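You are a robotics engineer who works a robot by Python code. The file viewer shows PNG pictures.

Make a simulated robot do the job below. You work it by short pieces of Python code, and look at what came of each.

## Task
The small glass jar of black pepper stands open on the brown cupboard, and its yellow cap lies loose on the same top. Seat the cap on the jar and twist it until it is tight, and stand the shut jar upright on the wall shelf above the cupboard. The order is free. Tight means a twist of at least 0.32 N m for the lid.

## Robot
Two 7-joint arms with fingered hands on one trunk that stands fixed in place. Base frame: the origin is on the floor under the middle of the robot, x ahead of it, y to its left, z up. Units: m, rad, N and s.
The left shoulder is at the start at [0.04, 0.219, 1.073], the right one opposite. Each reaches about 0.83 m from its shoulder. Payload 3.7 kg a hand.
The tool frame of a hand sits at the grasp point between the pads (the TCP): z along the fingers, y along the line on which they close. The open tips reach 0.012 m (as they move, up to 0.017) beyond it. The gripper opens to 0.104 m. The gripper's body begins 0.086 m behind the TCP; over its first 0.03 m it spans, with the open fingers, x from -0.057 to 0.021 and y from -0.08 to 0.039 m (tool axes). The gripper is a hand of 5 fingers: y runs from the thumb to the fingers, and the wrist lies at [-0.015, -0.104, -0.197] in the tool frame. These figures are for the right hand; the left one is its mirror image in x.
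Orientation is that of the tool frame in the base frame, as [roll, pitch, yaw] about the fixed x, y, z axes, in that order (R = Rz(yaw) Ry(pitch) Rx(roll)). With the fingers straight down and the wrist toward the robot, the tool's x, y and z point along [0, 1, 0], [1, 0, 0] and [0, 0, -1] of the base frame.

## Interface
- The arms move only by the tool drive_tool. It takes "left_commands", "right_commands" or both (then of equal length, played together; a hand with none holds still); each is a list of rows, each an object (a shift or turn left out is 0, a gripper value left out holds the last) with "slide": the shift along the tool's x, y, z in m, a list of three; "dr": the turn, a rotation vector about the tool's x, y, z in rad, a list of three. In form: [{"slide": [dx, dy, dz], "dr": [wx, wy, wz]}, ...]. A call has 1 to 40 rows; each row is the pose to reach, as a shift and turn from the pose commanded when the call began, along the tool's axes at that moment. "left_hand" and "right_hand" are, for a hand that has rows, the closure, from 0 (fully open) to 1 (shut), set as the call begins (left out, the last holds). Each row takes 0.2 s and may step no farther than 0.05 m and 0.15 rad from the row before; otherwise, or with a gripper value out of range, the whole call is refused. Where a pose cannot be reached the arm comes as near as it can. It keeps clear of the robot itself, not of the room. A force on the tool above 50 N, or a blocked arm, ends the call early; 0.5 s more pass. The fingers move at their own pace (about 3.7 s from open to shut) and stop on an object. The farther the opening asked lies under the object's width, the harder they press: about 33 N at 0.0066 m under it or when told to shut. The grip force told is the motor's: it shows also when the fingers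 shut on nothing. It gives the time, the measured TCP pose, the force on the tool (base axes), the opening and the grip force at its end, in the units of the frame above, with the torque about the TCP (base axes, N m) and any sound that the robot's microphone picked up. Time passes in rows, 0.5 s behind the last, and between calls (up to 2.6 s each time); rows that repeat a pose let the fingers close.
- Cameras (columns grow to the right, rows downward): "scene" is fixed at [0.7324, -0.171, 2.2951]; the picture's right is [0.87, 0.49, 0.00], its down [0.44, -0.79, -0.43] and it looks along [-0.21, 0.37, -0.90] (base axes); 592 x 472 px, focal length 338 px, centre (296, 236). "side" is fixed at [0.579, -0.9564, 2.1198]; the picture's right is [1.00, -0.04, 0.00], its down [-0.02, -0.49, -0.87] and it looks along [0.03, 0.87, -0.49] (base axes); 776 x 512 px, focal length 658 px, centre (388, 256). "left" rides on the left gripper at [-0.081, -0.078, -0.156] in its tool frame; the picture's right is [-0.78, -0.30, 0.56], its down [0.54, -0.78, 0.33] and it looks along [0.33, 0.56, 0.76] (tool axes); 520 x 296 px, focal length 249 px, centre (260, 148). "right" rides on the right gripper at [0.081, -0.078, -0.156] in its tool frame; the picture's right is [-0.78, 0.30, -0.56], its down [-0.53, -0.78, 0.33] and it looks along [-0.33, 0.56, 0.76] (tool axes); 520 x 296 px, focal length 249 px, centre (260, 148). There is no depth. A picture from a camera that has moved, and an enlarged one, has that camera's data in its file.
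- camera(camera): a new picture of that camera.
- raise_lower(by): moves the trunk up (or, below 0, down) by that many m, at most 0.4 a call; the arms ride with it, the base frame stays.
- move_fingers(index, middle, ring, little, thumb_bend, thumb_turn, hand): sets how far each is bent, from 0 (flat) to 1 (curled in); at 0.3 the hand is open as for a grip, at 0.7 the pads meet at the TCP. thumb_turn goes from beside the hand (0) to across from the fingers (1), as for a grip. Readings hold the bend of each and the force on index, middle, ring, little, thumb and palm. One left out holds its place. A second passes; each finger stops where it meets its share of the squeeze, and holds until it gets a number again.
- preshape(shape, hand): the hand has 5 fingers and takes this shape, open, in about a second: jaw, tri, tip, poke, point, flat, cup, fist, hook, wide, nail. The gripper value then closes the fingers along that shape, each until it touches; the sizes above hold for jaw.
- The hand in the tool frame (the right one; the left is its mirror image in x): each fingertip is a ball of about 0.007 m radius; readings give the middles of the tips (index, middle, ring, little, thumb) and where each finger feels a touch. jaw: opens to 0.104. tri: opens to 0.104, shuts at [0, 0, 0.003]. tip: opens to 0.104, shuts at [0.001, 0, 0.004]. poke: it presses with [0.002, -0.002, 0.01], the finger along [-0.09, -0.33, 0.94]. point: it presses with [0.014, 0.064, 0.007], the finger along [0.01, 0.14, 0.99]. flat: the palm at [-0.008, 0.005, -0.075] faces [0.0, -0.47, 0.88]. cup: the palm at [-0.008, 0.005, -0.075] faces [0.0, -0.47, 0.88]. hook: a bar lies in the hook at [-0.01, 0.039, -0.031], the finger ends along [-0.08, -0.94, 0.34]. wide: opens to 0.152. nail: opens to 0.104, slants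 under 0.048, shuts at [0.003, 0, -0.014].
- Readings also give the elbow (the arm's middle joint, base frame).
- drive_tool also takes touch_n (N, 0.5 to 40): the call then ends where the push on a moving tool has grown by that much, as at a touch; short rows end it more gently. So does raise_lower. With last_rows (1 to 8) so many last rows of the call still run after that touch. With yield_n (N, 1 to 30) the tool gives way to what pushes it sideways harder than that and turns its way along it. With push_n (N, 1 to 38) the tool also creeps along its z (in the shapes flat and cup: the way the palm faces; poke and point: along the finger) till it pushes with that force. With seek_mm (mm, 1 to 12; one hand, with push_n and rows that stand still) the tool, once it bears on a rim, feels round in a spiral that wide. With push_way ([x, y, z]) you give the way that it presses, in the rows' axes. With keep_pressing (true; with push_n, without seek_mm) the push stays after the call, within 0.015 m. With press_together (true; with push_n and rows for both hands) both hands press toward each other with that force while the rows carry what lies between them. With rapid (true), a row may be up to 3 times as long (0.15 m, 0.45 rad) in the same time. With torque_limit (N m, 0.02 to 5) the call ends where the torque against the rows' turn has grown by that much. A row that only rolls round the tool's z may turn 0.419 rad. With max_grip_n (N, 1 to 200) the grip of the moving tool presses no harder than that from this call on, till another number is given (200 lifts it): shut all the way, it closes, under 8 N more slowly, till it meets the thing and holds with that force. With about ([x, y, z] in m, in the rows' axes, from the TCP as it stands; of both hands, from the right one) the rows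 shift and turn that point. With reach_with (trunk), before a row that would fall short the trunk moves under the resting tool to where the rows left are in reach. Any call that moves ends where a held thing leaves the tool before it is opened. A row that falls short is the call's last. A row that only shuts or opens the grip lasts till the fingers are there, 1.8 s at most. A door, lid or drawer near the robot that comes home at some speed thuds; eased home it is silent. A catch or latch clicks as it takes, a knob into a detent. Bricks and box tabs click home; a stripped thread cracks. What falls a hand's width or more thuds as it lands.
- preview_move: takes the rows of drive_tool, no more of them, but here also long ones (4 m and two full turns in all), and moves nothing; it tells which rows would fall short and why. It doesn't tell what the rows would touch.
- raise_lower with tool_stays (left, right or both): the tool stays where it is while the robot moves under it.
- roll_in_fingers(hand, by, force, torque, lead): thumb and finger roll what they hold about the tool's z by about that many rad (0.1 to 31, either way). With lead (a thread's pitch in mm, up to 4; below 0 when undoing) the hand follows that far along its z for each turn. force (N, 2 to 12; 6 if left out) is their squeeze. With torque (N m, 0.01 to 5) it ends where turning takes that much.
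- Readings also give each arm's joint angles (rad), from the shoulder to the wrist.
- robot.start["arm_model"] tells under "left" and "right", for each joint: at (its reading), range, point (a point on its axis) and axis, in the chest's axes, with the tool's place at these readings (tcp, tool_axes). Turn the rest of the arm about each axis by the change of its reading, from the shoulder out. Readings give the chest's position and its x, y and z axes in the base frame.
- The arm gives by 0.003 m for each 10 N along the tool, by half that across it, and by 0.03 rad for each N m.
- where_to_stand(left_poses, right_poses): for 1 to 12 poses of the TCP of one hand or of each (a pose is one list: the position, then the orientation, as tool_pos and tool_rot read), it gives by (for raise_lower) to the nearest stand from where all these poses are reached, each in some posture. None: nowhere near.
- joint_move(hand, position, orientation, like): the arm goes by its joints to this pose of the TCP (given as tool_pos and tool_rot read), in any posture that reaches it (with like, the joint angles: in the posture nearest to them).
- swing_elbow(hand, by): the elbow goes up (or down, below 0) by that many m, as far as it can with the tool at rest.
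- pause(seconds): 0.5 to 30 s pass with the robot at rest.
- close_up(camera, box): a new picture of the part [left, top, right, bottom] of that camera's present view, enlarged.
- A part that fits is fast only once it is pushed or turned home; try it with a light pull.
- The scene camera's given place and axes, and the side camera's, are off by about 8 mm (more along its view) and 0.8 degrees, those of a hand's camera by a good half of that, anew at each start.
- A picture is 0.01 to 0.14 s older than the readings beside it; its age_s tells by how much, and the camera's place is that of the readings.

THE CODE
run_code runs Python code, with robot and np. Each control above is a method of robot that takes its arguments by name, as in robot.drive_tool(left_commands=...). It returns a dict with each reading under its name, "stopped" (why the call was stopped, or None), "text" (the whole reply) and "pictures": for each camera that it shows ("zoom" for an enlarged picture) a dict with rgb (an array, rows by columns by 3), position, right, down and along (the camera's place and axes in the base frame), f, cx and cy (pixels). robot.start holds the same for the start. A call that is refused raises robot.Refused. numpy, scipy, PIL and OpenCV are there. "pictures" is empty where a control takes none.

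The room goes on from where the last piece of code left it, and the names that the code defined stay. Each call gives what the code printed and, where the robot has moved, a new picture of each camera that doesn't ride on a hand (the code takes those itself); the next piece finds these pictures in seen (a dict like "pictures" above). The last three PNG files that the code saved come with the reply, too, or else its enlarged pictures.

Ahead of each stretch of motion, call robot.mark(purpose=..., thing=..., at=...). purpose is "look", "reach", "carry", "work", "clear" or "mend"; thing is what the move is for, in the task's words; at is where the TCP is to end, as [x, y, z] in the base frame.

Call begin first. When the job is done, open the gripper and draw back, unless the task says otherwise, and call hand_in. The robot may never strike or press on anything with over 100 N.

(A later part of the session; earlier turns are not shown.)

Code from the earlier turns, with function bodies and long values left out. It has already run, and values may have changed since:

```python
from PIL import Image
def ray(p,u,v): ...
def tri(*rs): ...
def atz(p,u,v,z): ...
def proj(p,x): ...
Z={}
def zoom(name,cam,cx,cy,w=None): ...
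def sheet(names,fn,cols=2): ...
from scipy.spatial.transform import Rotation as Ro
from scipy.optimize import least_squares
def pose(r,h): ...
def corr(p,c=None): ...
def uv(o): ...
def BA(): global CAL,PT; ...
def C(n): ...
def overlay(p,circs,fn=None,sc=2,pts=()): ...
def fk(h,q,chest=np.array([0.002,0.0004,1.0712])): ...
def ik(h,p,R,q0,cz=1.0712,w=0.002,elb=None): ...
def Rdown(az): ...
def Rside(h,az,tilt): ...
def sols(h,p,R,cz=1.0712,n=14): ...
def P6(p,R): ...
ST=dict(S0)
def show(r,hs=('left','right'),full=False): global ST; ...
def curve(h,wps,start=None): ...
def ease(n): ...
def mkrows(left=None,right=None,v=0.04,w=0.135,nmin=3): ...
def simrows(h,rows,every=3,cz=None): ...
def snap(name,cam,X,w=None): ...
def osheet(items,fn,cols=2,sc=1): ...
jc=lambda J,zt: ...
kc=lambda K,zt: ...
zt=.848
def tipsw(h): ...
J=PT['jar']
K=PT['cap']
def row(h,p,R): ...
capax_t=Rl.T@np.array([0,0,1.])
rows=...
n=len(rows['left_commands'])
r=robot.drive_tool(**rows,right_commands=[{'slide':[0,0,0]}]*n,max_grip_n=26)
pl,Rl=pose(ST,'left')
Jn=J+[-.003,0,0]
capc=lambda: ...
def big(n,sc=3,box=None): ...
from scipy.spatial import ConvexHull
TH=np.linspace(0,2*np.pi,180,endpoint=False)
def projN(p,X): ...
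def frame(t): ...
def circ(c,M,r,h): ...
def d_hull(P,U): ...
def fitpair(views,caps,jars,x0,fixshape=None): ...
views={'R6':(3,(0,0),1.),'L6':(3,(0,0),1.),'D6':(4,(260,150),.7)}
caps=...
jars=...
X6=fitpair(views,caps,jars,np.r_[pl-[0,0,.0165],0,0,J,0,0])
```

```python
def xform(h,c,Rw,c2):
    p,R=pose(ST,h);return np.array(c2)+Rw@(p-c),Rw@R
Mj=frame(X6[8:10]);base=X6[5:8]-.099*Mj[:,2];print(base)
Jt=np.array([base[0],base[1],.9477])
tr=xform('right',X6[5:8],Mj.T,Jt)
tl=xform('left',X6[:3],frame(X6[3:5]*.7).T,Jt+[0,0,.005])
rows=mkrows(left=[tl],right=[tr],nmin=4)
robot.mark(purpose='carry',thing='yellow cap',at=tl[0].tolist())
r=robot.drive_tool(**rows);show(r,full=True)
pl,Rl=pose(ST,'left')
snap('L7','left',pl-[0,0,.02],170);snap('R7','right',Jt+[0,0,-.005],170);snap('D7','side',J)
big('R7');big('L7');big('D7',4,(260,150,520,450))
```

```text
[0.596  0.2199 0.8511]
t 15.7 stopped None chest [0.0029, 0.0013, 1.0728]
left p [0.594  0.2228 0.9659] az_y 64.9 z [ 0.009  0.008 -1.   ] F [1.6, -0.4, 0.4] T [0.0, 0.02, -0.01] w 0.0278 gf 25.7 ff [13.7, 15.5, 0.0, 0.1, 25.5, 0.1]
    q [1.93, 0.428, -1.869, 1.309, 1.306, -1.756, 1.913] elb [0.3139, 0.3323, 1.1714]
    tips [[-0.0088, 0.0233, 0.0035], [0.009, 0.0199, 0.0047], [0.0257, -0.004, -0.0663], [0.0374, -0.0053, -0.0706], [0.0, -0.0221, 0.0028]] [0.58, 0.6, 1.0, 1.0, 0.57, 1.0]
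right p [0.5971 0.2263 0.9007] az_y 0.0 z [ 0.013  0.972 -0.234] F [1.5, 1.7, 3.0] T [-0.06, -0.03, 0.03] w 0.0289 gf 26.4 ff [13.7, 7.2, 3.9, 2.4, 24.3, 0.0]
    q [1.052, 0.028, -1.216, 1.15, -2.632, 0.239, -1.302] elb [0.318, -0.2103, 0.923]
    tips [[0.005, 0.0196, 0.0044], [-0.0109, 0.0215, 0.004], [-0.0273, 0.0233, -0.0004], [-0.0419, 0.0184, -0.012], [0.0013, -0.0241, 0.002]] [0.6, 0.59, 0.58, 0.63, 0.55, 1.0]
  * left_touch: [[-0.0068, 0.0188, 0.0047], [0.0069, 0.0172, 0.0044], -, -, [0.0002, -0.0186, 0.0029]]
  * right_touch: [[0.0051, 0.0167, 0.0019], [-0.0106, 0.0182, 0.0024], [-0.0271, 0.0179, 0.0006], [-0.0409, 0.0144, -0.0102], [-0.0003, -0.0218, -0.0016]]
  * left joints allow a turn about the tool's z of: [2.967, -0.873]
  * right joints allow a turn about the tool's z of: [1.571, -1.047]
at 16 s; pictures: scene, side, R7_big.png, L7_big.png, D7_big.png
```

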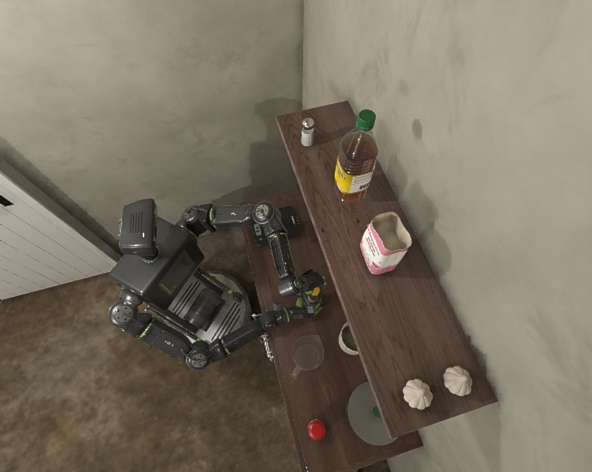

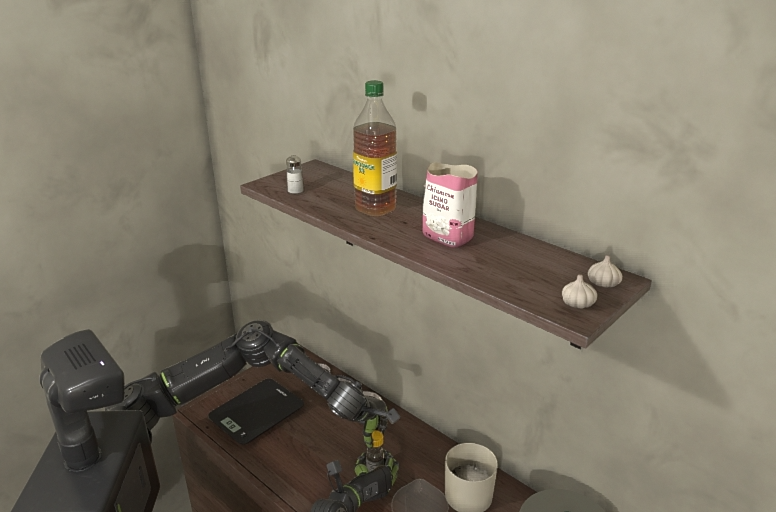

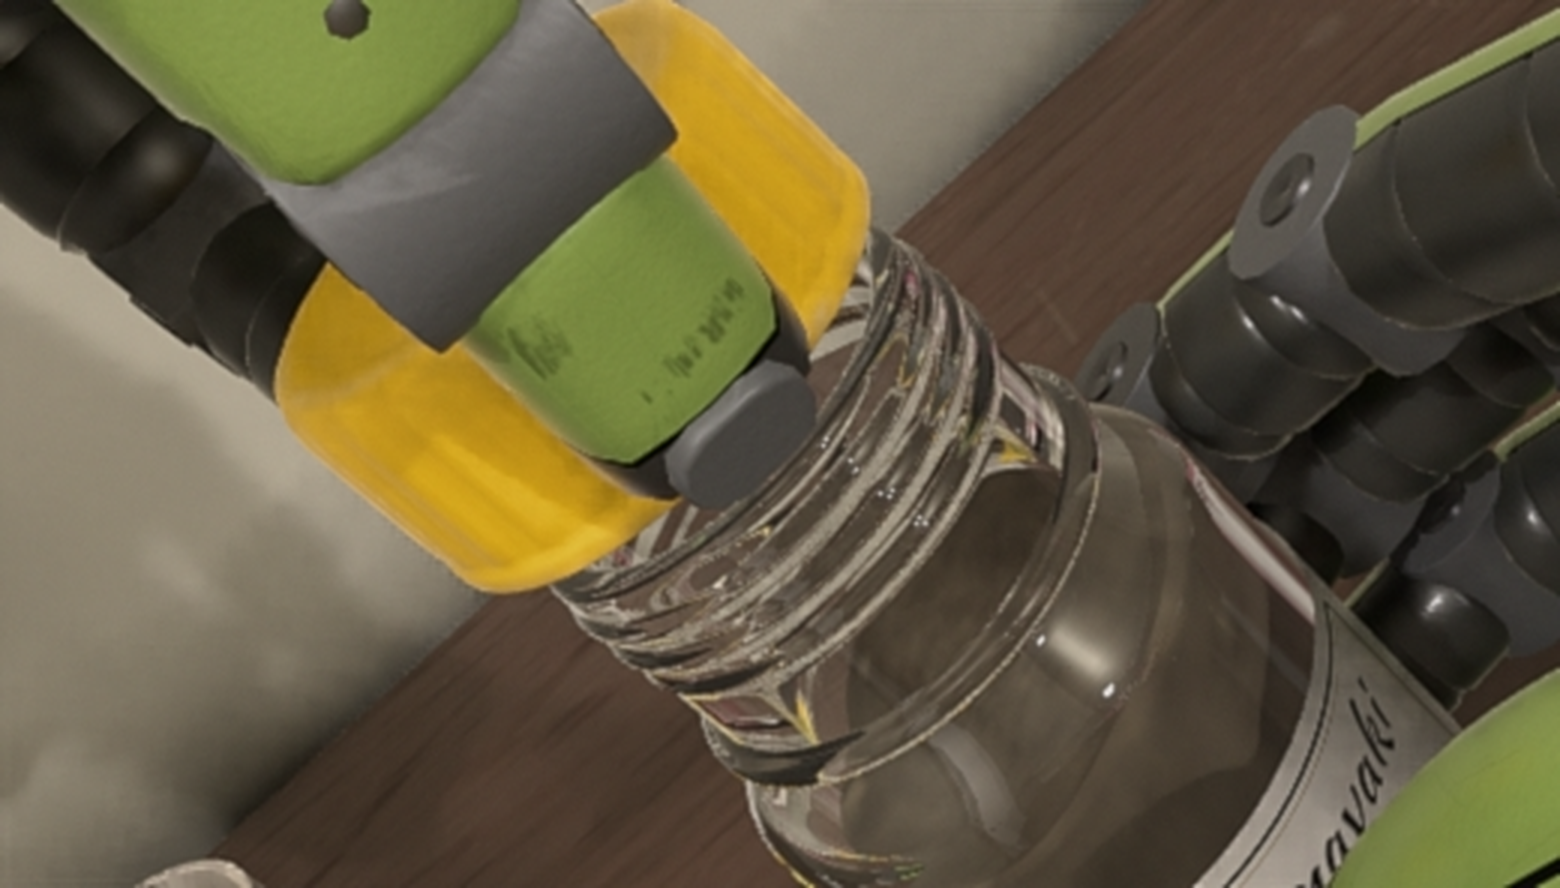

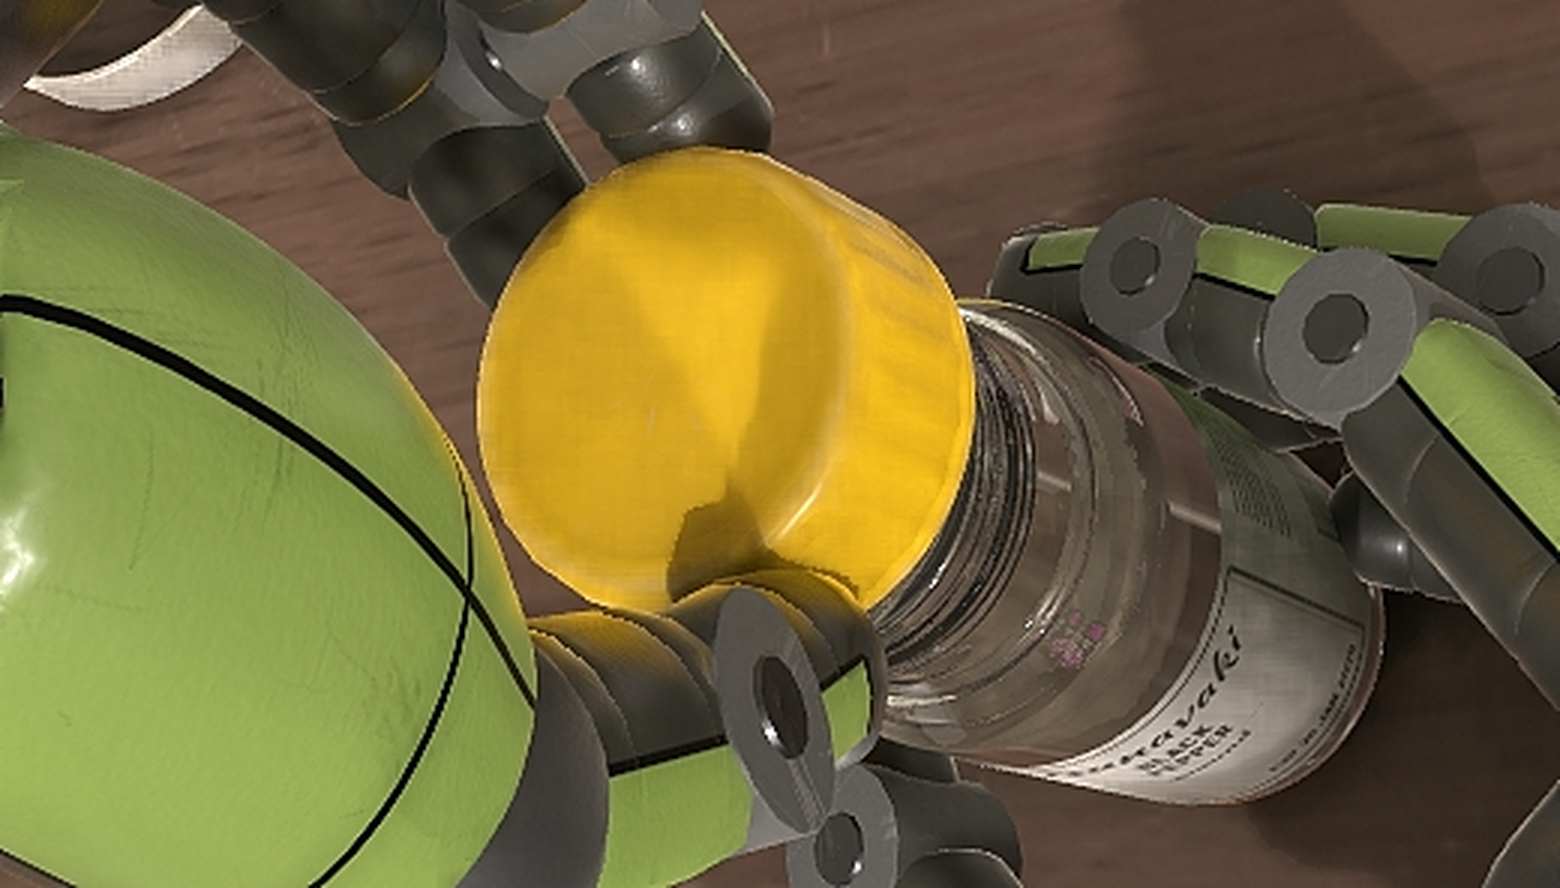

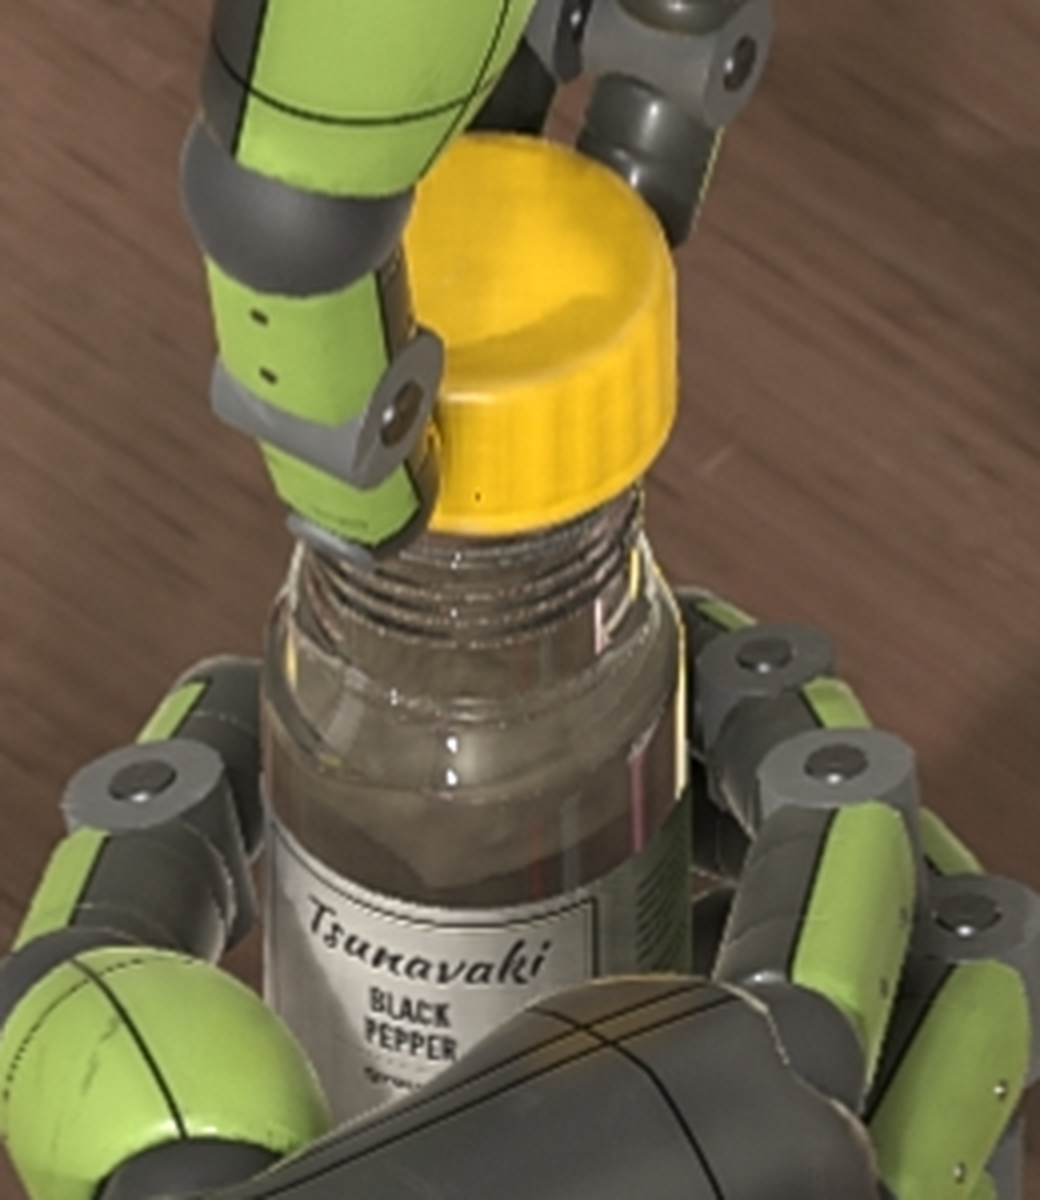

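```python
def shiftpts(U,n0,n1,sc): return (np.array(U,float)+sc*np.array([Z[n1]['cx']-Z[n0]['cx'],Z[n1]['cy']-Z[n0]['cy']])).tolist()
print(shiftpts([(700,156)],'L6','L7',3),shiftpts([(1447,660)],'R6','R7',3))
views={'R7':(3,(0,0),1.),'L7':(3,(0,0),1.),'D7':(4,(260,150),.7)}
caps7={'R7':[(610,8),(700,18),(780,92),(850,160),(869,200),(862,255),(830,320),(650,525),(590,565),(540,586),(490,592),(450,567),(370,503),(300,440),(275,390),(290,325),(320,278)],
'L7':shiftpts(caps['L6'],'L6','L7',3),
'D7':[(480,131),(550,141),(610,172),(660,222),(677,280),(677,390),(655,455),(605,505),(540,530),(470,535)]}
jars7={'R7':{'ro':[(885,232),(556,592)],'ri':[(873,290),(858,355),(825,410),(700,530),(660,556),(615,573)],'body':[(1215,465),(1330,582),(1455,720)],'label':[(1316,620),(1303,720),(1240,840)]},
'L7':{'body':[(990,765),(1150,797),(1200,400),(1310,470)],'label':[(1195,430),(1222,530),(1200,630),(1130,725),(1020,768)],'base':[(1384,630),(1358,720),(1300,780),(1220,805)]},
'D7':{'body':[(263,700),(264,900),(266,985),(687,680),(691,850),(692,960)],'label':[(270,810),(330,868),(410,902),(490,906),(580,884),(660,828)]}}
X7=fitpair(views,caps7,jars7,np.r_[Jt+[0,0,.005],0,0,Jt,0,0],X6[10:17])
print(X7[5:8]-X7[:3])
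```

```text
[[709.0, 147.0]] [[1310.1999999999998, 618.3000000000001]]
cost 15.282483504107857 98
cap bottom [0.5964 0.2217 0.9519] tilt deg [0.7801 0.6825] [0.4668 0.6071]
jar top [0.5951 0.2183 0.9487] tilt deg [ 0.101  -0.2878] [0.1963 0.2532]
shape [ 0.0194  0.0184  0.0168  0.0143  0.0218 -0.042  -0.095 ] cam [ 0.001  -0.0005 -0.0011  0.      0.0001  0.0005 -0.0011  0.0004  0.0003]
[-0.0013 -0.0035 -0.0031]
at 16 s; pictures: none, as the robot has not moved
```

```python
Jt=X7[5:8].copy();Rw=frame((X7[3:5]-X7[8:10])*.6).T
rows=[row('left',*xform('left',X7[:3],Rw,Jt+[0,0,dz])) for dz in [.003,.0025,.0015,.0005,-.0005]+list(np.arange(-.0015,-.0145,-.001))]
robot.mark(purpose='carry',thing='yellow cap',at=(Jt+[-.002,0,.006]).tolist())
r=robot.drive_tool(left_commands=rows,touch_n=4);show(r,full=True)
def look(k):
    pl,Rl=pose(ST,'left')
    snap('L%d'%k,'left',Jt-[0,0,.01],170);snap('R%d'%k,'right',Jt+[0,0,-.008],170);snap('D%d'%k,'side',J)
    S=Image.new('RGB',(1560,1184))
    S.paste(Image.fromarray(Z['R%d'%k]['rgb']).resize((1040,592),Image.LANCZOS),(0,0));S.paste(Image.fromarray(Z['L%d'%k]['rgb']).resize((1040,592),Image.LANCZOS),(0,592))
    S.paste(Image.fromarray(Z['D%d'%k]['rgb']).crop((260,0,520,512)).resize((520,1024),Image.LANCZOS),(1040,0));S.save('look%d.png'%k)
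look(8)
```

```text
t 18.0 stopped stopped in row 9 (left hand): the force on the tool changed by as much as was asked; the commanded pose now lies on the row's line, as far along as the tool got chest [0.0029, 0.0001, 1.0729]
left p [0.5932 0.2173 0.9614] az_y 64.8 z [ 0.021  0.021 -1.   ] F [-0.8, -0.7, 1.7] T [0.0, 0.0, -0.02] w 0.0271 gf 25.9 ff [14.3, 14.7, 0.0, 0.1, 25.1, 0.0]
    q [1.937, 0.415, -1.895, 1.328, 1.309, -1.747, 1.944] elb [0.3192, 0.3305, 1.174]
    tips [[-0.0088, 0.0233, 0.0035], [0.009, 0.0199, 0.0047], [0.0257, -0.004, -0.0663], [0.0374, -0.0053, -0.0706], [0.0, -0.0236, 0.0032]] [0.58, 0.6, 1.0, 1.0, 0.57, 1.0]
right p [0.5974 0.2265 0.9008] az_y -0.1 z [ 0.013  0.972 -0.235] F [0.7, -0.4, 2.2] T [0.0, 0.0, -0.02] w 0.0289 gf 25.8 ff [13.2, 6.8, 4.0, 1.2, 24.1, 0.0]
    q [1.052, 0.024, -1.216, 1.147, -2.63, 0.241, -1.302] elb [0.3176, -0.2089, 0.9196]
    tips [[0.005, 0.0196, 0.0044], [-0.0109, 0.0215, 0.004], [-0.0273, 0.0233, -0.0004], [-0.0422, 0.0181, -0.0131], [0.0007, -0.0246, 0.0022]] [0.6, 0.59, 0.58, 0.64, 0.55, 1.0]
  * left_touch: [[-0.0071, 0.0195, 0.0039], [0.0072, 0.0177, 0.0038], -, -, [-0.0006, -0.0188, 0.0032]]
  * right_touch: [[0.0054, 0.0173, 0.0019], [-0.011, 0.0177, 0.0016], [-0.0267, 0.0178, 0.0013], [-0.0418, 0.0136, -0.0098], [-0.0003, -0.0223, -0.0009]]
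  * left joints allow a turn about the tool's z of: [2.967, -0.873]
  * stopped in row 9 (left hand): the force on the tool changed by as much as was asked; the commanded pose now lies on the row's line, as far along as the tool got
at 18 s; pictures: scene, side, look8.png
```

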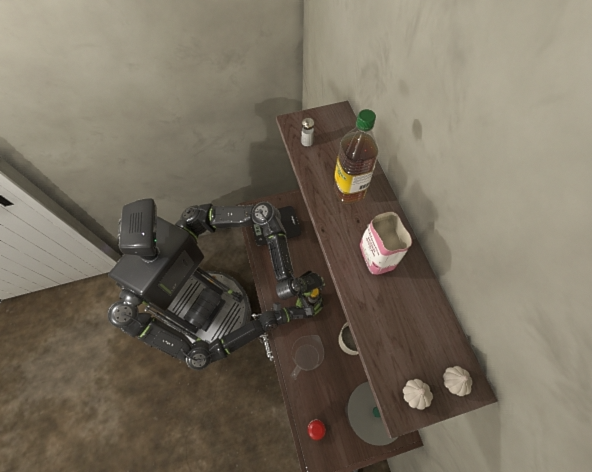

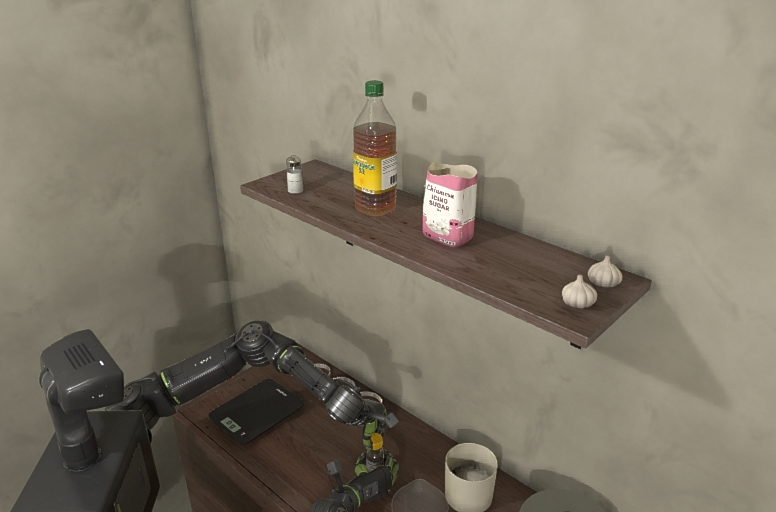

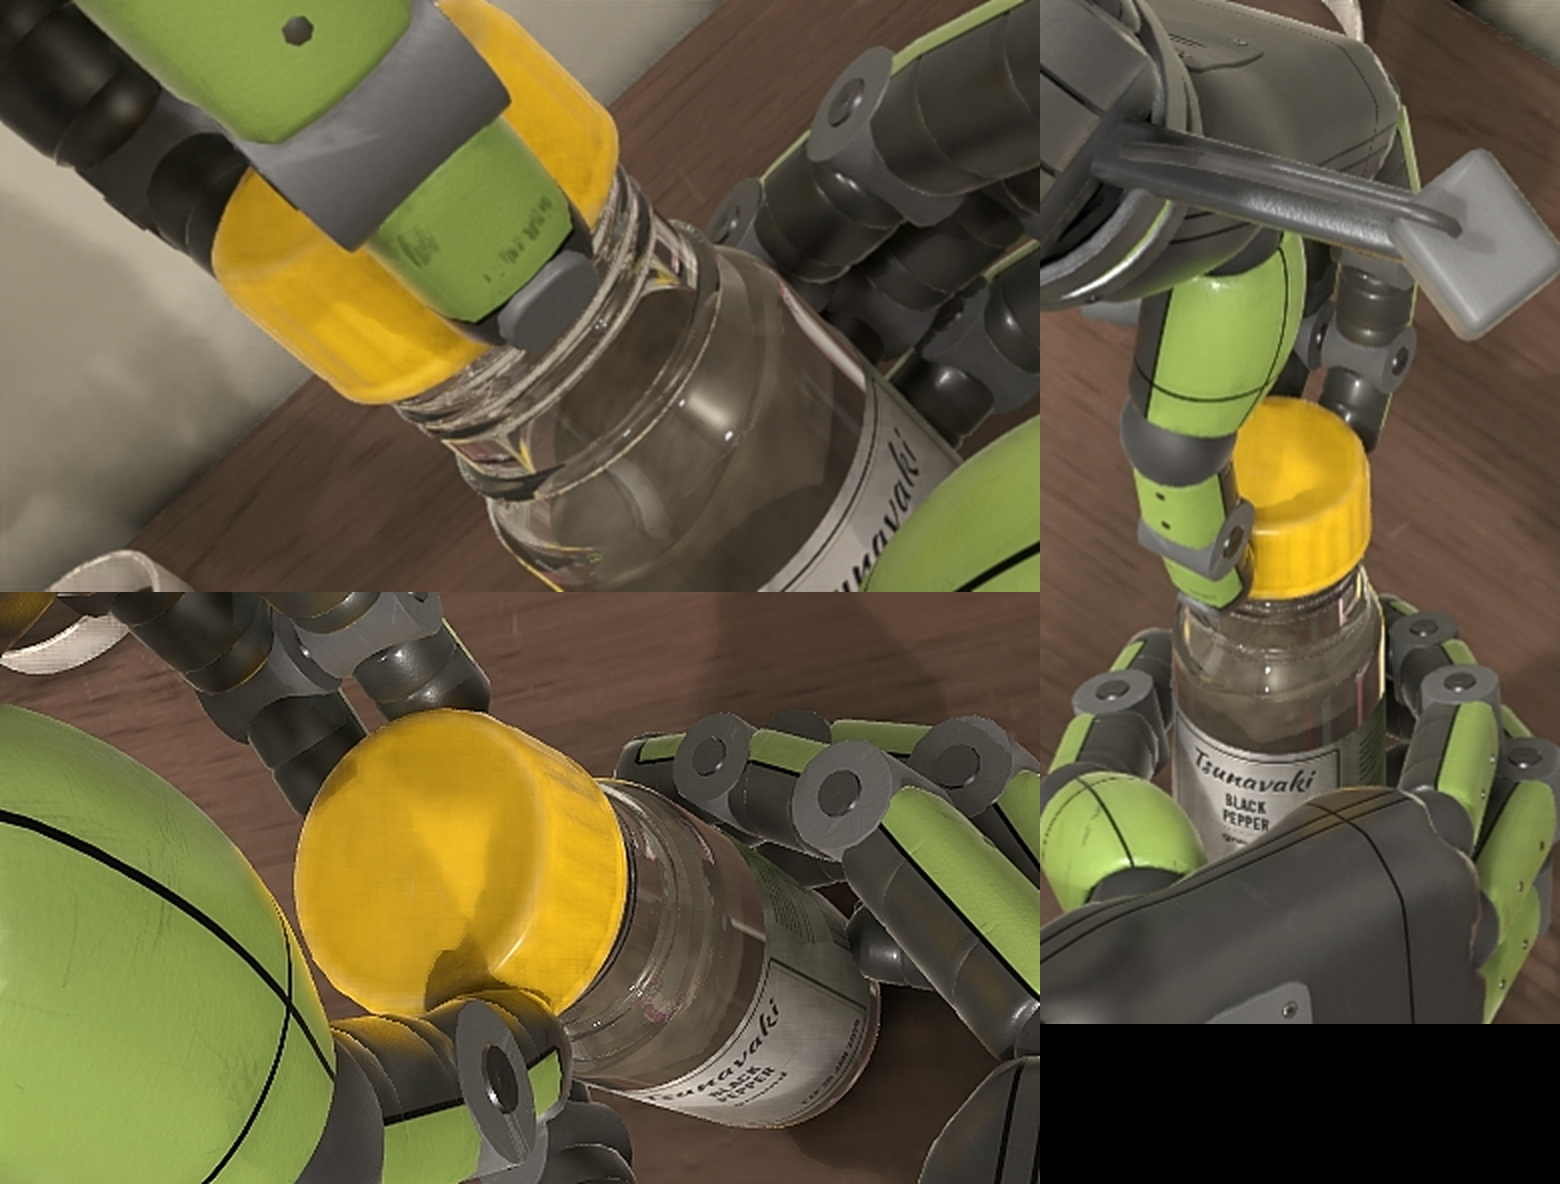

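```python
views={'R8':(2,(0,0),1.),'L8':(2,(0,-296),1.),'D8':(2,(260-520,0),.7)}
cv=lambda U,n0,n1,sc0,off0,sc1,off1:((np.array(U,float)/sc0+off0+np.array([Z[n1]['cx']-Z[n0]['cx'],Z[n1]['cy']-Z[n0]['cy']])-off1)*sc1).tolist()
caps8={'R8':[(490,0),(550,57),(605,107),(619,140),(614,180),(597,222),(470,366),(430,390),(390,402),(350,402),(325,382),(270,335),(225,293),(212,255),(222,212),(243,178)],
'D8':[(1280,397),(1320,406),(1350,427),(1369,465),(1371,520),(1360,555),(1330,584),(1290,598),(1260,599)],
'L8':cv(caps['L6'],'L6','L8',3,(0,0),2,(0,-296))}
jars8={'R8':{k:cv(U,'R7','R8',3,(0,0),2,(0,0)) for k,U in jars7['R7'].items()},'D8':{k:cv(U,'D7','D8',4,(260,150),2,(-260,0)) for k,U in jars7['D7'].items()},
'L8':{'body':[(600,1093),(720,1121),(760,845),(835,900)],'label':[(750,865),(767,930),(752,1000),(705,1065),(630,1096)],'base':[(879,1010),(860,1070),(820,1110),(765,1127)]}}
print(caps8['L8'][0],caps8['L8'][5],jars8['R8']['label'],jars8['D8']['label'])
X8=fitpair(views,caps8,jars8,np.r_[Jt,0,0,Jt,0,0],X6[10:17]);print(X8[5:8]-X8[:3])
```

```text
[448.2666666666667, 708.2] [624.9333333333334, 870.8666666666667] [[865.1333333333334, 388.9333333333333], [856.4666666666667, 455.6], [814.4666666666667, 535.6]] [[1175.0, 705.0], [1205.0, 734.0], [1245.0, 751.0], [1285.0, 753.0], [1330.0, 742.0], [1370.0, 714.0]]
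cost 22.710227449512512 96
cap bottom [0.5947 0.2161 0.9491] tilt deg [ 0.2641 -1.1404] [0.7022 0.7347]
jar top [0.595  0.2169 0.9499] tilt deg [-0.0962 -0.7985] [0.2075 0.2917]
shape [ 0.0194  0.0182  0.0168  0.0142  0.0218 -0.0421 -0.095 ] cam [ 0.0002 -0.0007 -0.0003  0.0006  0.0004  0.0001 -0.0009  0.0002  0.0002]
[0.0003 0.0008 0.0008]
at 18 s; pictures: none, as the robot has not moved
```

```python
robot.mark(purpose='work',thing='yellow cap',at=[.593,.218,.955])
r=robot.drive_tool(left_commands=[{'slide':[0,0,0]}]*5,push_n=7,seek_mm=3);show(r,full=True);look(9)
```

```text
t 23.0 stopped stopped in row 5 (left hand): it sank and bears again, or is held from two sides; the commanded pose is now the measured one chest [0.0029, -0.0, 1.0729]
left p [0.5937 0.2209 0.9506] az_y 65.0 z [ 0.022  0.004 -1.   ] F [-1.0, -0.4, 2.3] T [0.02, 0.02, 0.02] w 0.0266 gf 25.9 ff [14.7, 14.2, 0.1, 0.0, 25.2, 0.1]
    q [1.909, 0.436, -1.881, 1.339, 1.293, -1.735, 1.957] elb [0.3189, 0.3354, 1.1677]
    tips [[-0.0091, 0.0222, 0.0042], [0.009, 0.0199, 0.0047], [0.0257, -0.004, -0.0663], [0.0374, -0.0053, -0.0706], [0.0, -0.0236, 0.0032]] [0.58, 0.6, 1.0, 1.0, 0.57, 1.0]
right p [0.5972 0.2274 0.8998] az_y -0.1 z [ 0.012  0.971 -0.238] F [-0.1, 0.0, 1.7] T [-0.05, 0.12, 0.0] w 0.0289 gf 25.8 ff [12.9, 6.9, 3.9, 1.6, 24.8, 0.0]
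    q [1.058, 0.024, -1.222, 1.145, -2.62, 0.248, -1.299] elb [0.3219, -0.2066, 0.9268]
    tips [[0.0072, 0.0204, 0.0033], [-0.01, 0.0222, 0.0039], [-0.0278, 0.0235, -0.0005], [-0.0427, 0.0195, -0.0132], [0.0007, -0.0246, 0.0022]] [0.6, 0.59, 0.58, 0.63, 0.55, 1.0]
  * left_mean force: [-0.42, -0.19, 3.1]
  * left_touch: [[-0.0066, 0.019, 0.0038], [0.007, 0.0176, 0.0037], -, -, [0.0003, -0.019, 0.0023]]
  * right_mean force: [0.3, 0.2, 2.41]
  * right_touch: [[0.0059, 0.0158, 0.002], [-0.0112, 0.0179, 0.0015], [-0.0265, 0.0188, 0.0001], [-0.0421, 0.0151, -0.0101], [-0.001, -0.0217, -0.001]]
  * left joints allow a turn about the tool's z of: [2.967, -0.873]
  * the left tool went since the first touch: [0.0003, 0.0029, -0.011]
  * stopped in row 5 (left hand): it sank and bears again, or is held from two sides; the commanded pose is now the measured one
at 23 s; pictures: scene, side, look9.png
```

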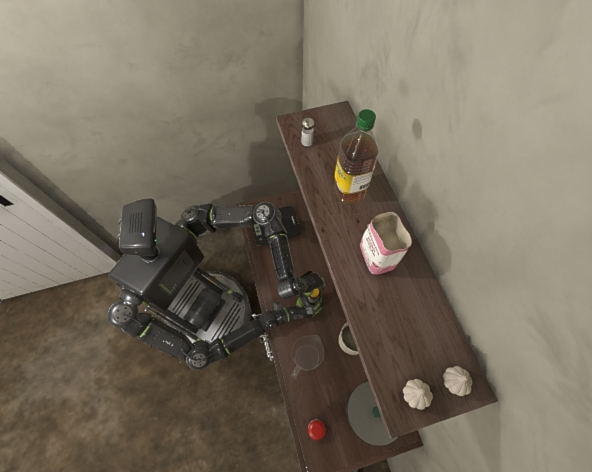

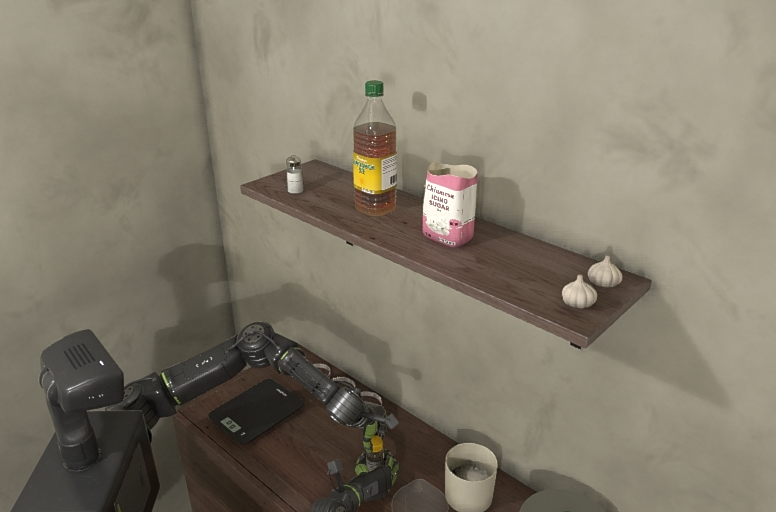

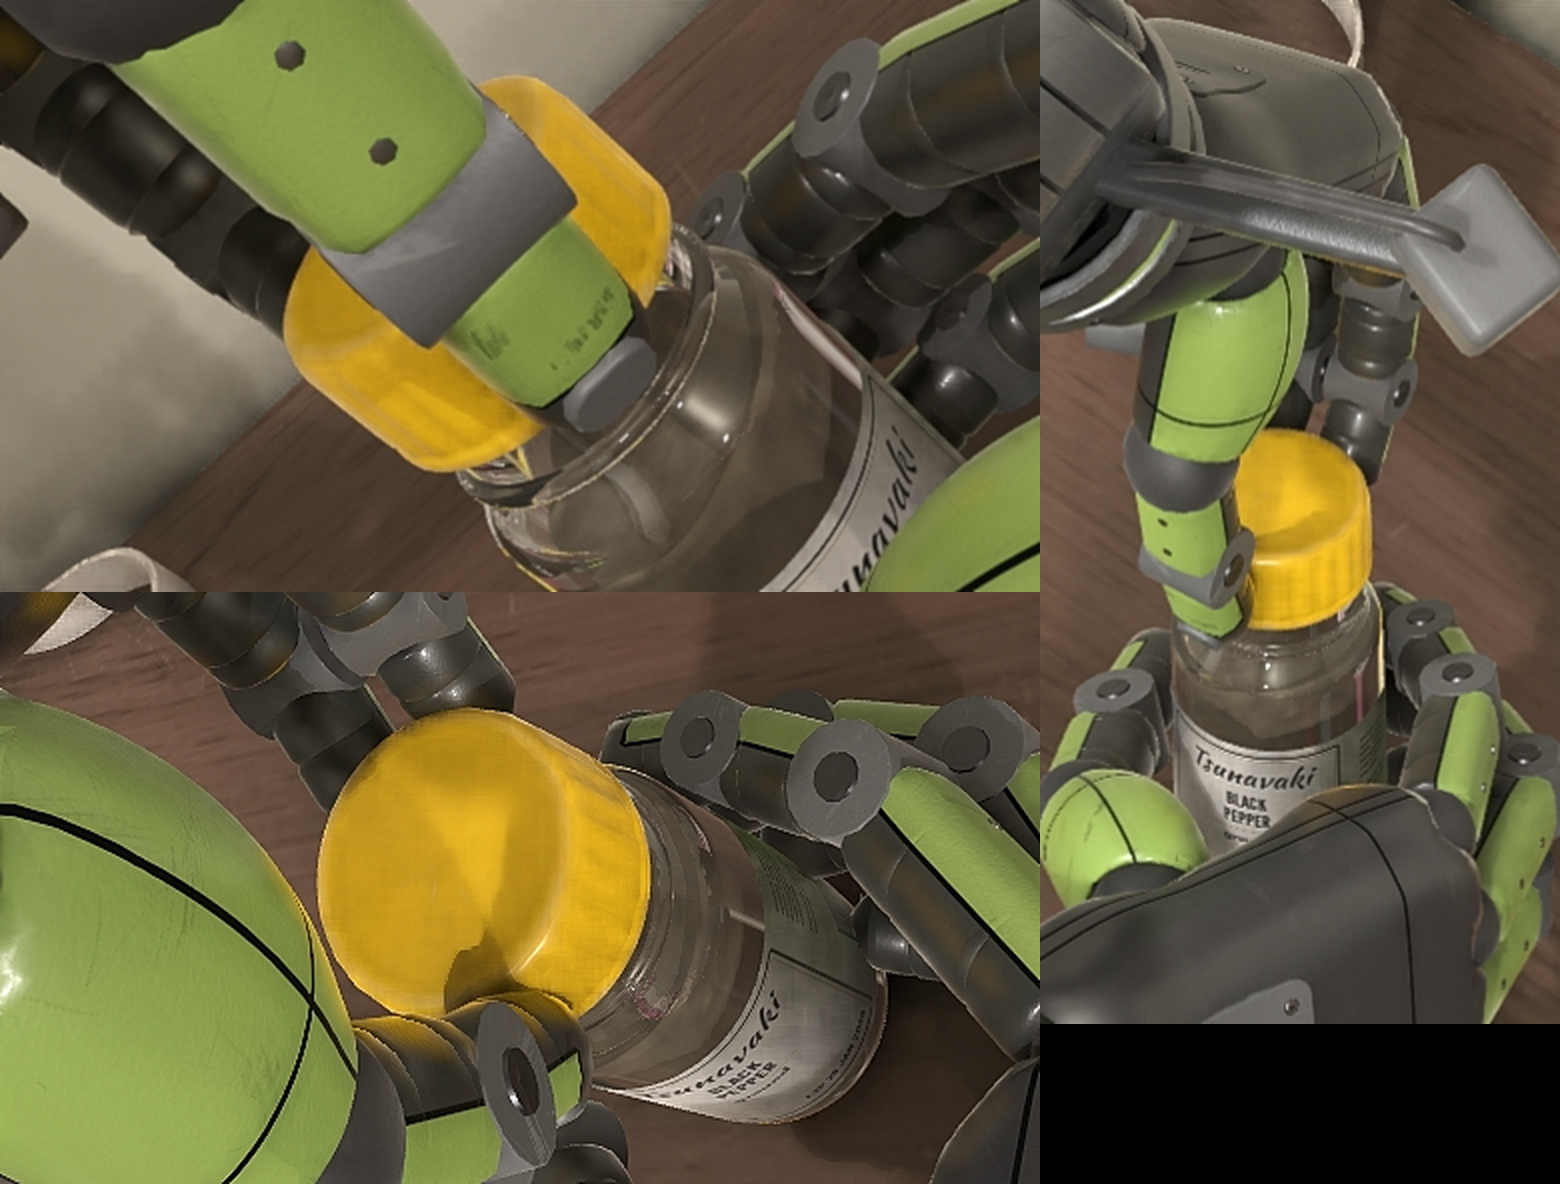

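```python
def twist_rows(ang,ct=(-.0016,0,.003),step=.14,lead=0.,easing=True):
    p,R=pose(ST,'left');c=p+R@np.array(ct)
    n=int(np.ceil(abs(ang)/step*(1.43 if easing else 1)));ts=ease(n) if easing else np.arange(1,n+1)/n
    return [row('left',*xform('left',c,Ro.from_rotvec([0,0,-ang*t]).as_matrix(),c-[0,0,lead*ang*t/(2*np.pi)])) for t in ts]
rows=twist_rows(np.radians(150));print(len(rows),robot.preview_move(left_commands=rows)['text'])
robot.mark(purpose='work',thing='yellow cap',at=[.595,.22,.949])
r=robot.drive_tool(left_commands=rows,push_n=3,torque_limit=0.36);show(r,full=True);look(10)
```

```text
27 every row is in reach
left fingertips at the last pose, as now bent (base frame): [[0.59, 0.197, 0.947], [0.608, 0.2, 0.947], [0.623, 0.227, 1.016], [0.635, 0.229, 1.021], [0.595, 0.243, 0.947]]
t 28.7 stopped None chest [0.003, 0.0004, 1.0729]
left p [0.5989 0.2188 0.9503] az_y -85.2 z [-0.016 -0.017 -1.   ] F [1.5, -0.1, 2.7] T [-0.02, -0.01, 0.06] w 0.0266 gf 26.2 ff [14.8, 15.1, 0.0, 0.1, 25.3, 0.1]
    q [1.627, 0.557, -1.37, 0.787, 2.068, -1.552, -1.203] elb [0.3193, 0.3704, 1.0927]
    tips [[-0.0091, 0.0222, 0.0042], [0.009, 0.0199, 0.0047], [0.0257, -0.004, -0.0663], [0.0374, -0.0053, -0.0706], [0.0, -0.0236, 0.0032]] [0.58, 0.6, 1.0, 1.0, 0.57, 1.0]
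right p [0.597  0.2275 0.8998] az_y -0.3 z [ 0.016  0.971 -0.237] F [-1.4, 0.5, 1.3] T [-0.06, 0.03, -0.06] w 0.0289 gf 25.8 ff [12.4, 6.7, 4.1, 1.7, 25.5, 0.1]
    q [1.052, 0.024, -1.216, 1.148, -2.628, 0.248, -1.3] elb [0.3199, -0.2094, 0.9259]
    tips [[0.0063, 0.0201, 0.0038], [-0.01, 0.0222, 0.0039], [-0.027, 0.0232, 0.0002], [-0.0417, 0.0181, -0.013], [-0.0004, -0.0246, 0.0034]] [0.61, 0.59, 0.58, 0.64, 0.55, 1.0]
  * left_touch: [[-0.0071, 0.0191, 0.0046], [0.0068, 0.0171, 0.0032], -, -, [0.0, -0.0195, 0.0029]]
  * right_touch: [[0.0058, 0.0157, 0.0024], [-0.0103, 0.0174, 0.0015], [-0.0265, 0.0179, 0.0011], [-0.0405, 0.0138, -0.0095], [-0.0004, -0.0224, -0.0012]]
  * left joints allow a turn about the tool's z of: [0.175, -3.491]
at 29 s; pictures: scene, side, look10.png
```

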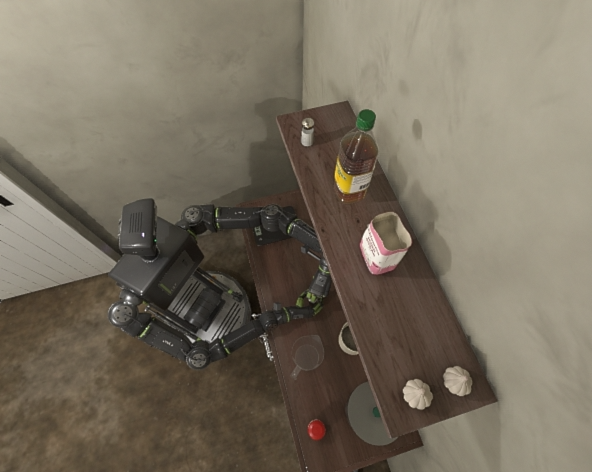

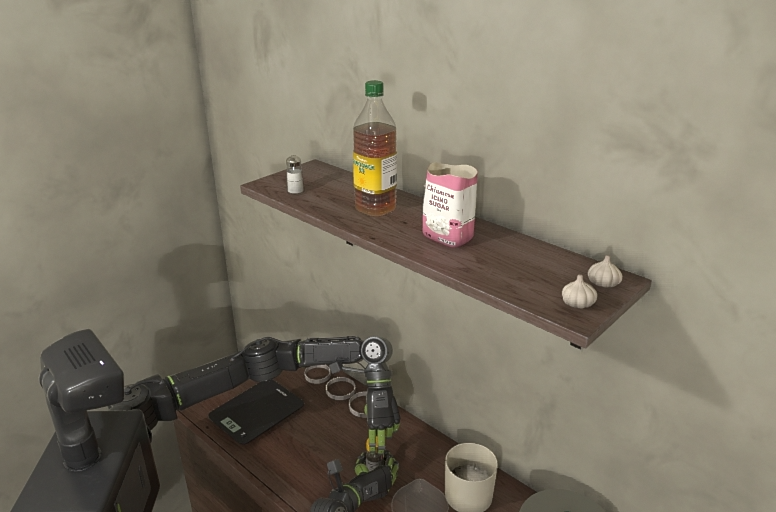

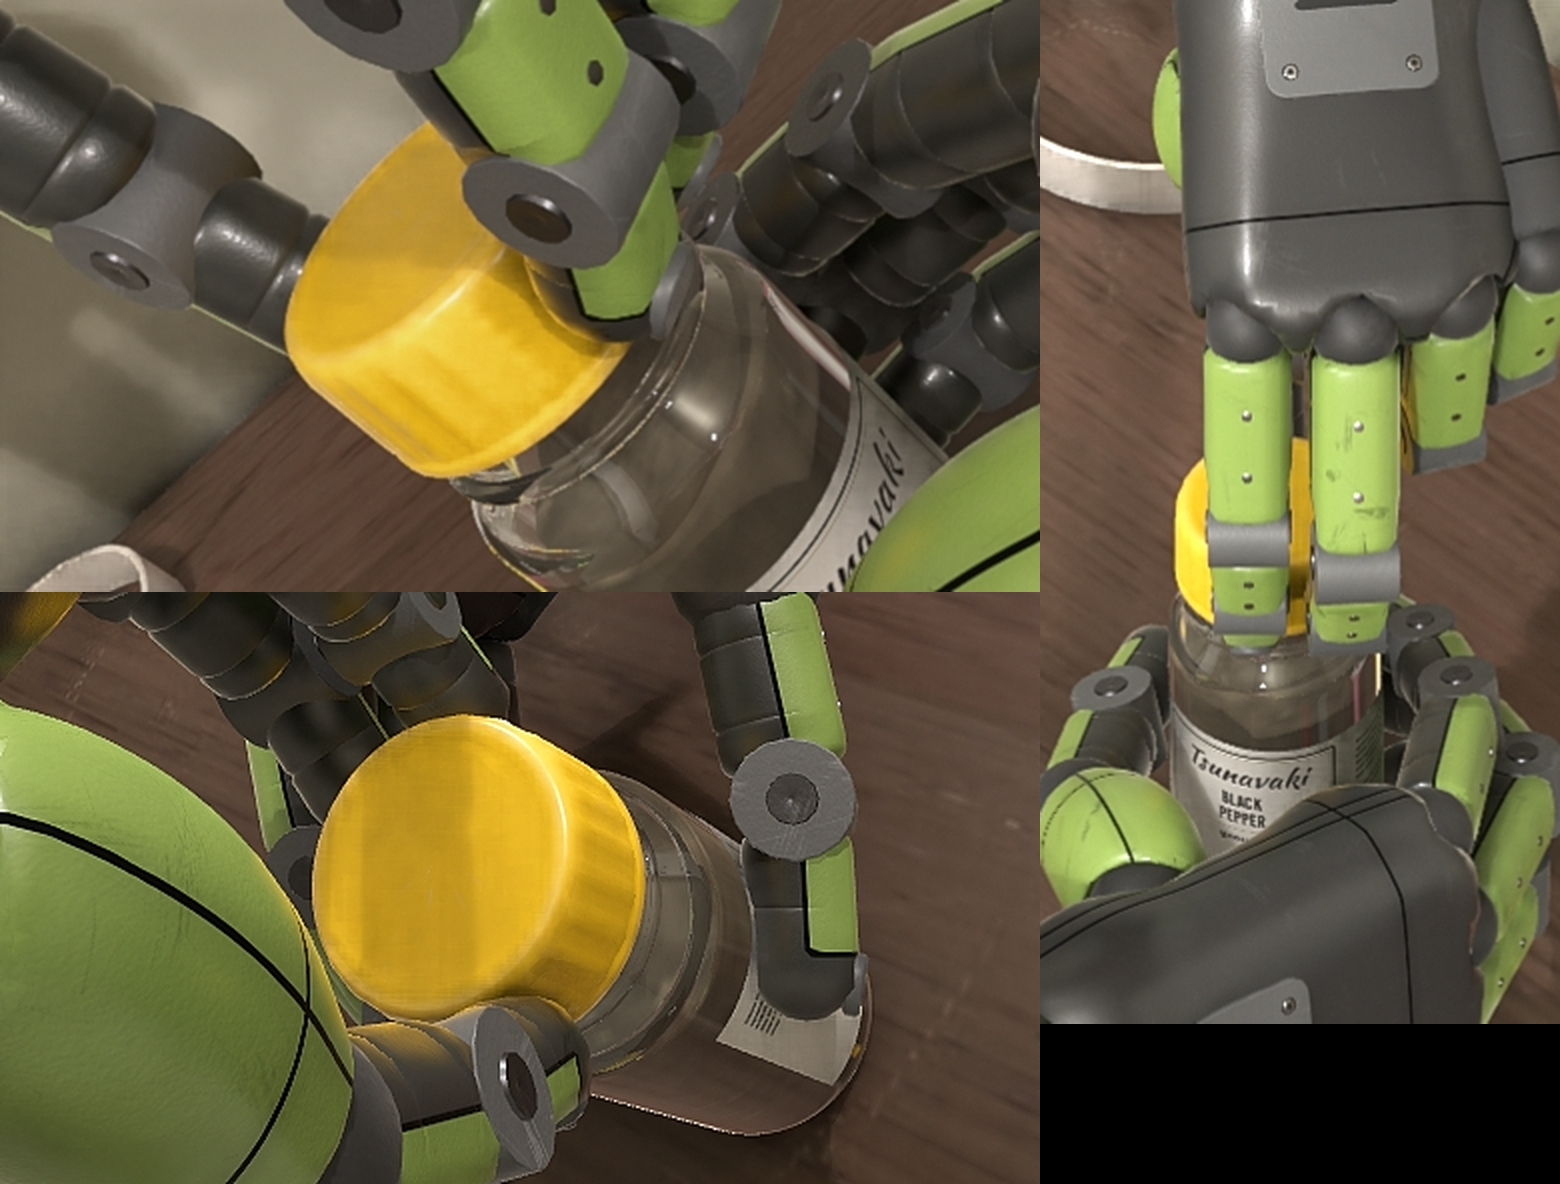

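```python
STILL={'slide':[0,0,0]}
robot.mark(purpose='work',thing='yellow cap',at=[.595,.22,.948])
r=robot.drive_tool(left_commands=[STILL]*4+twist_rows(-np.radians(150),step=.146),left_hand=0.47);show(r,full=True);look(11)
```

```text
t 36.4 stopped None chest [0.0034, 0.0002, 1.0733]
left p [0.5935 0.2197 0.9476] az_y 64.8 z [ 0.017  0.011 -1.   ] F [0.3, -0.1, -0.5] T [0.01, -0.01, -0.02] w 0.0553 gf 0.1 ff [0.0, 0.0, 0.1, 0.1, 0.0, 0.0]
    q [1.813, 0.452, -1.733, 1.344, 1.173, -1.82, 1.929] elb [0.3256, 0.3424, 1.1421]
    tips [[-0.0094, 0.0356, 0.0038], [0.0092, 0.0353, 0.0035], [0.0253, -0.0065, -0.055], [0.0372, -0.0089, -0.0619], [0.0001, -0.0361, 0.0033]] [0.49, 0.49, 0.95, 0.96, 0.49, 1.0]
right p [0.5973 0.2275 0.8996] az_y -0.1 z [ 0.011  0.971 -0.238] F [-0.1, 0.4, 1.2] T [-0.02, 0.04, 0.04] w 0.0285 gf 26.1 ff [13.1, 6.5, 3.2, 2.0, 23.2, 0.1]
    q [1.054, 0.024, -1.22, 1.145, -2.625, 0.244, -1.3] elb [0.3202, -0.2083, 0.9247]
    tips [[0.0079, 0.0197, 0.0043], [-0.0097, 0.022, 0.0047], [-0.027, 0.0232, 0.0002], [-0.0422, 0.0179, -0.0128], [0.0009, -0.0254, 0.0029]] [0.61, 0.59, 0.59, 0.64, 0.55, 1.0]
  * right_touch: [[0.0062, 0.0157, 0.0023], [-0.0108, 0.0177, 0.002], [-0.027, 0.0174, 0.0], [-0.0413, 0.0143, -0.0103], [0.0008, -0.0224, -0.0009]]
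  * left joints allow a turn about the tool's z of: [2.967, -0.873]
at 36 s; pictures: scene, side, look11.png
```

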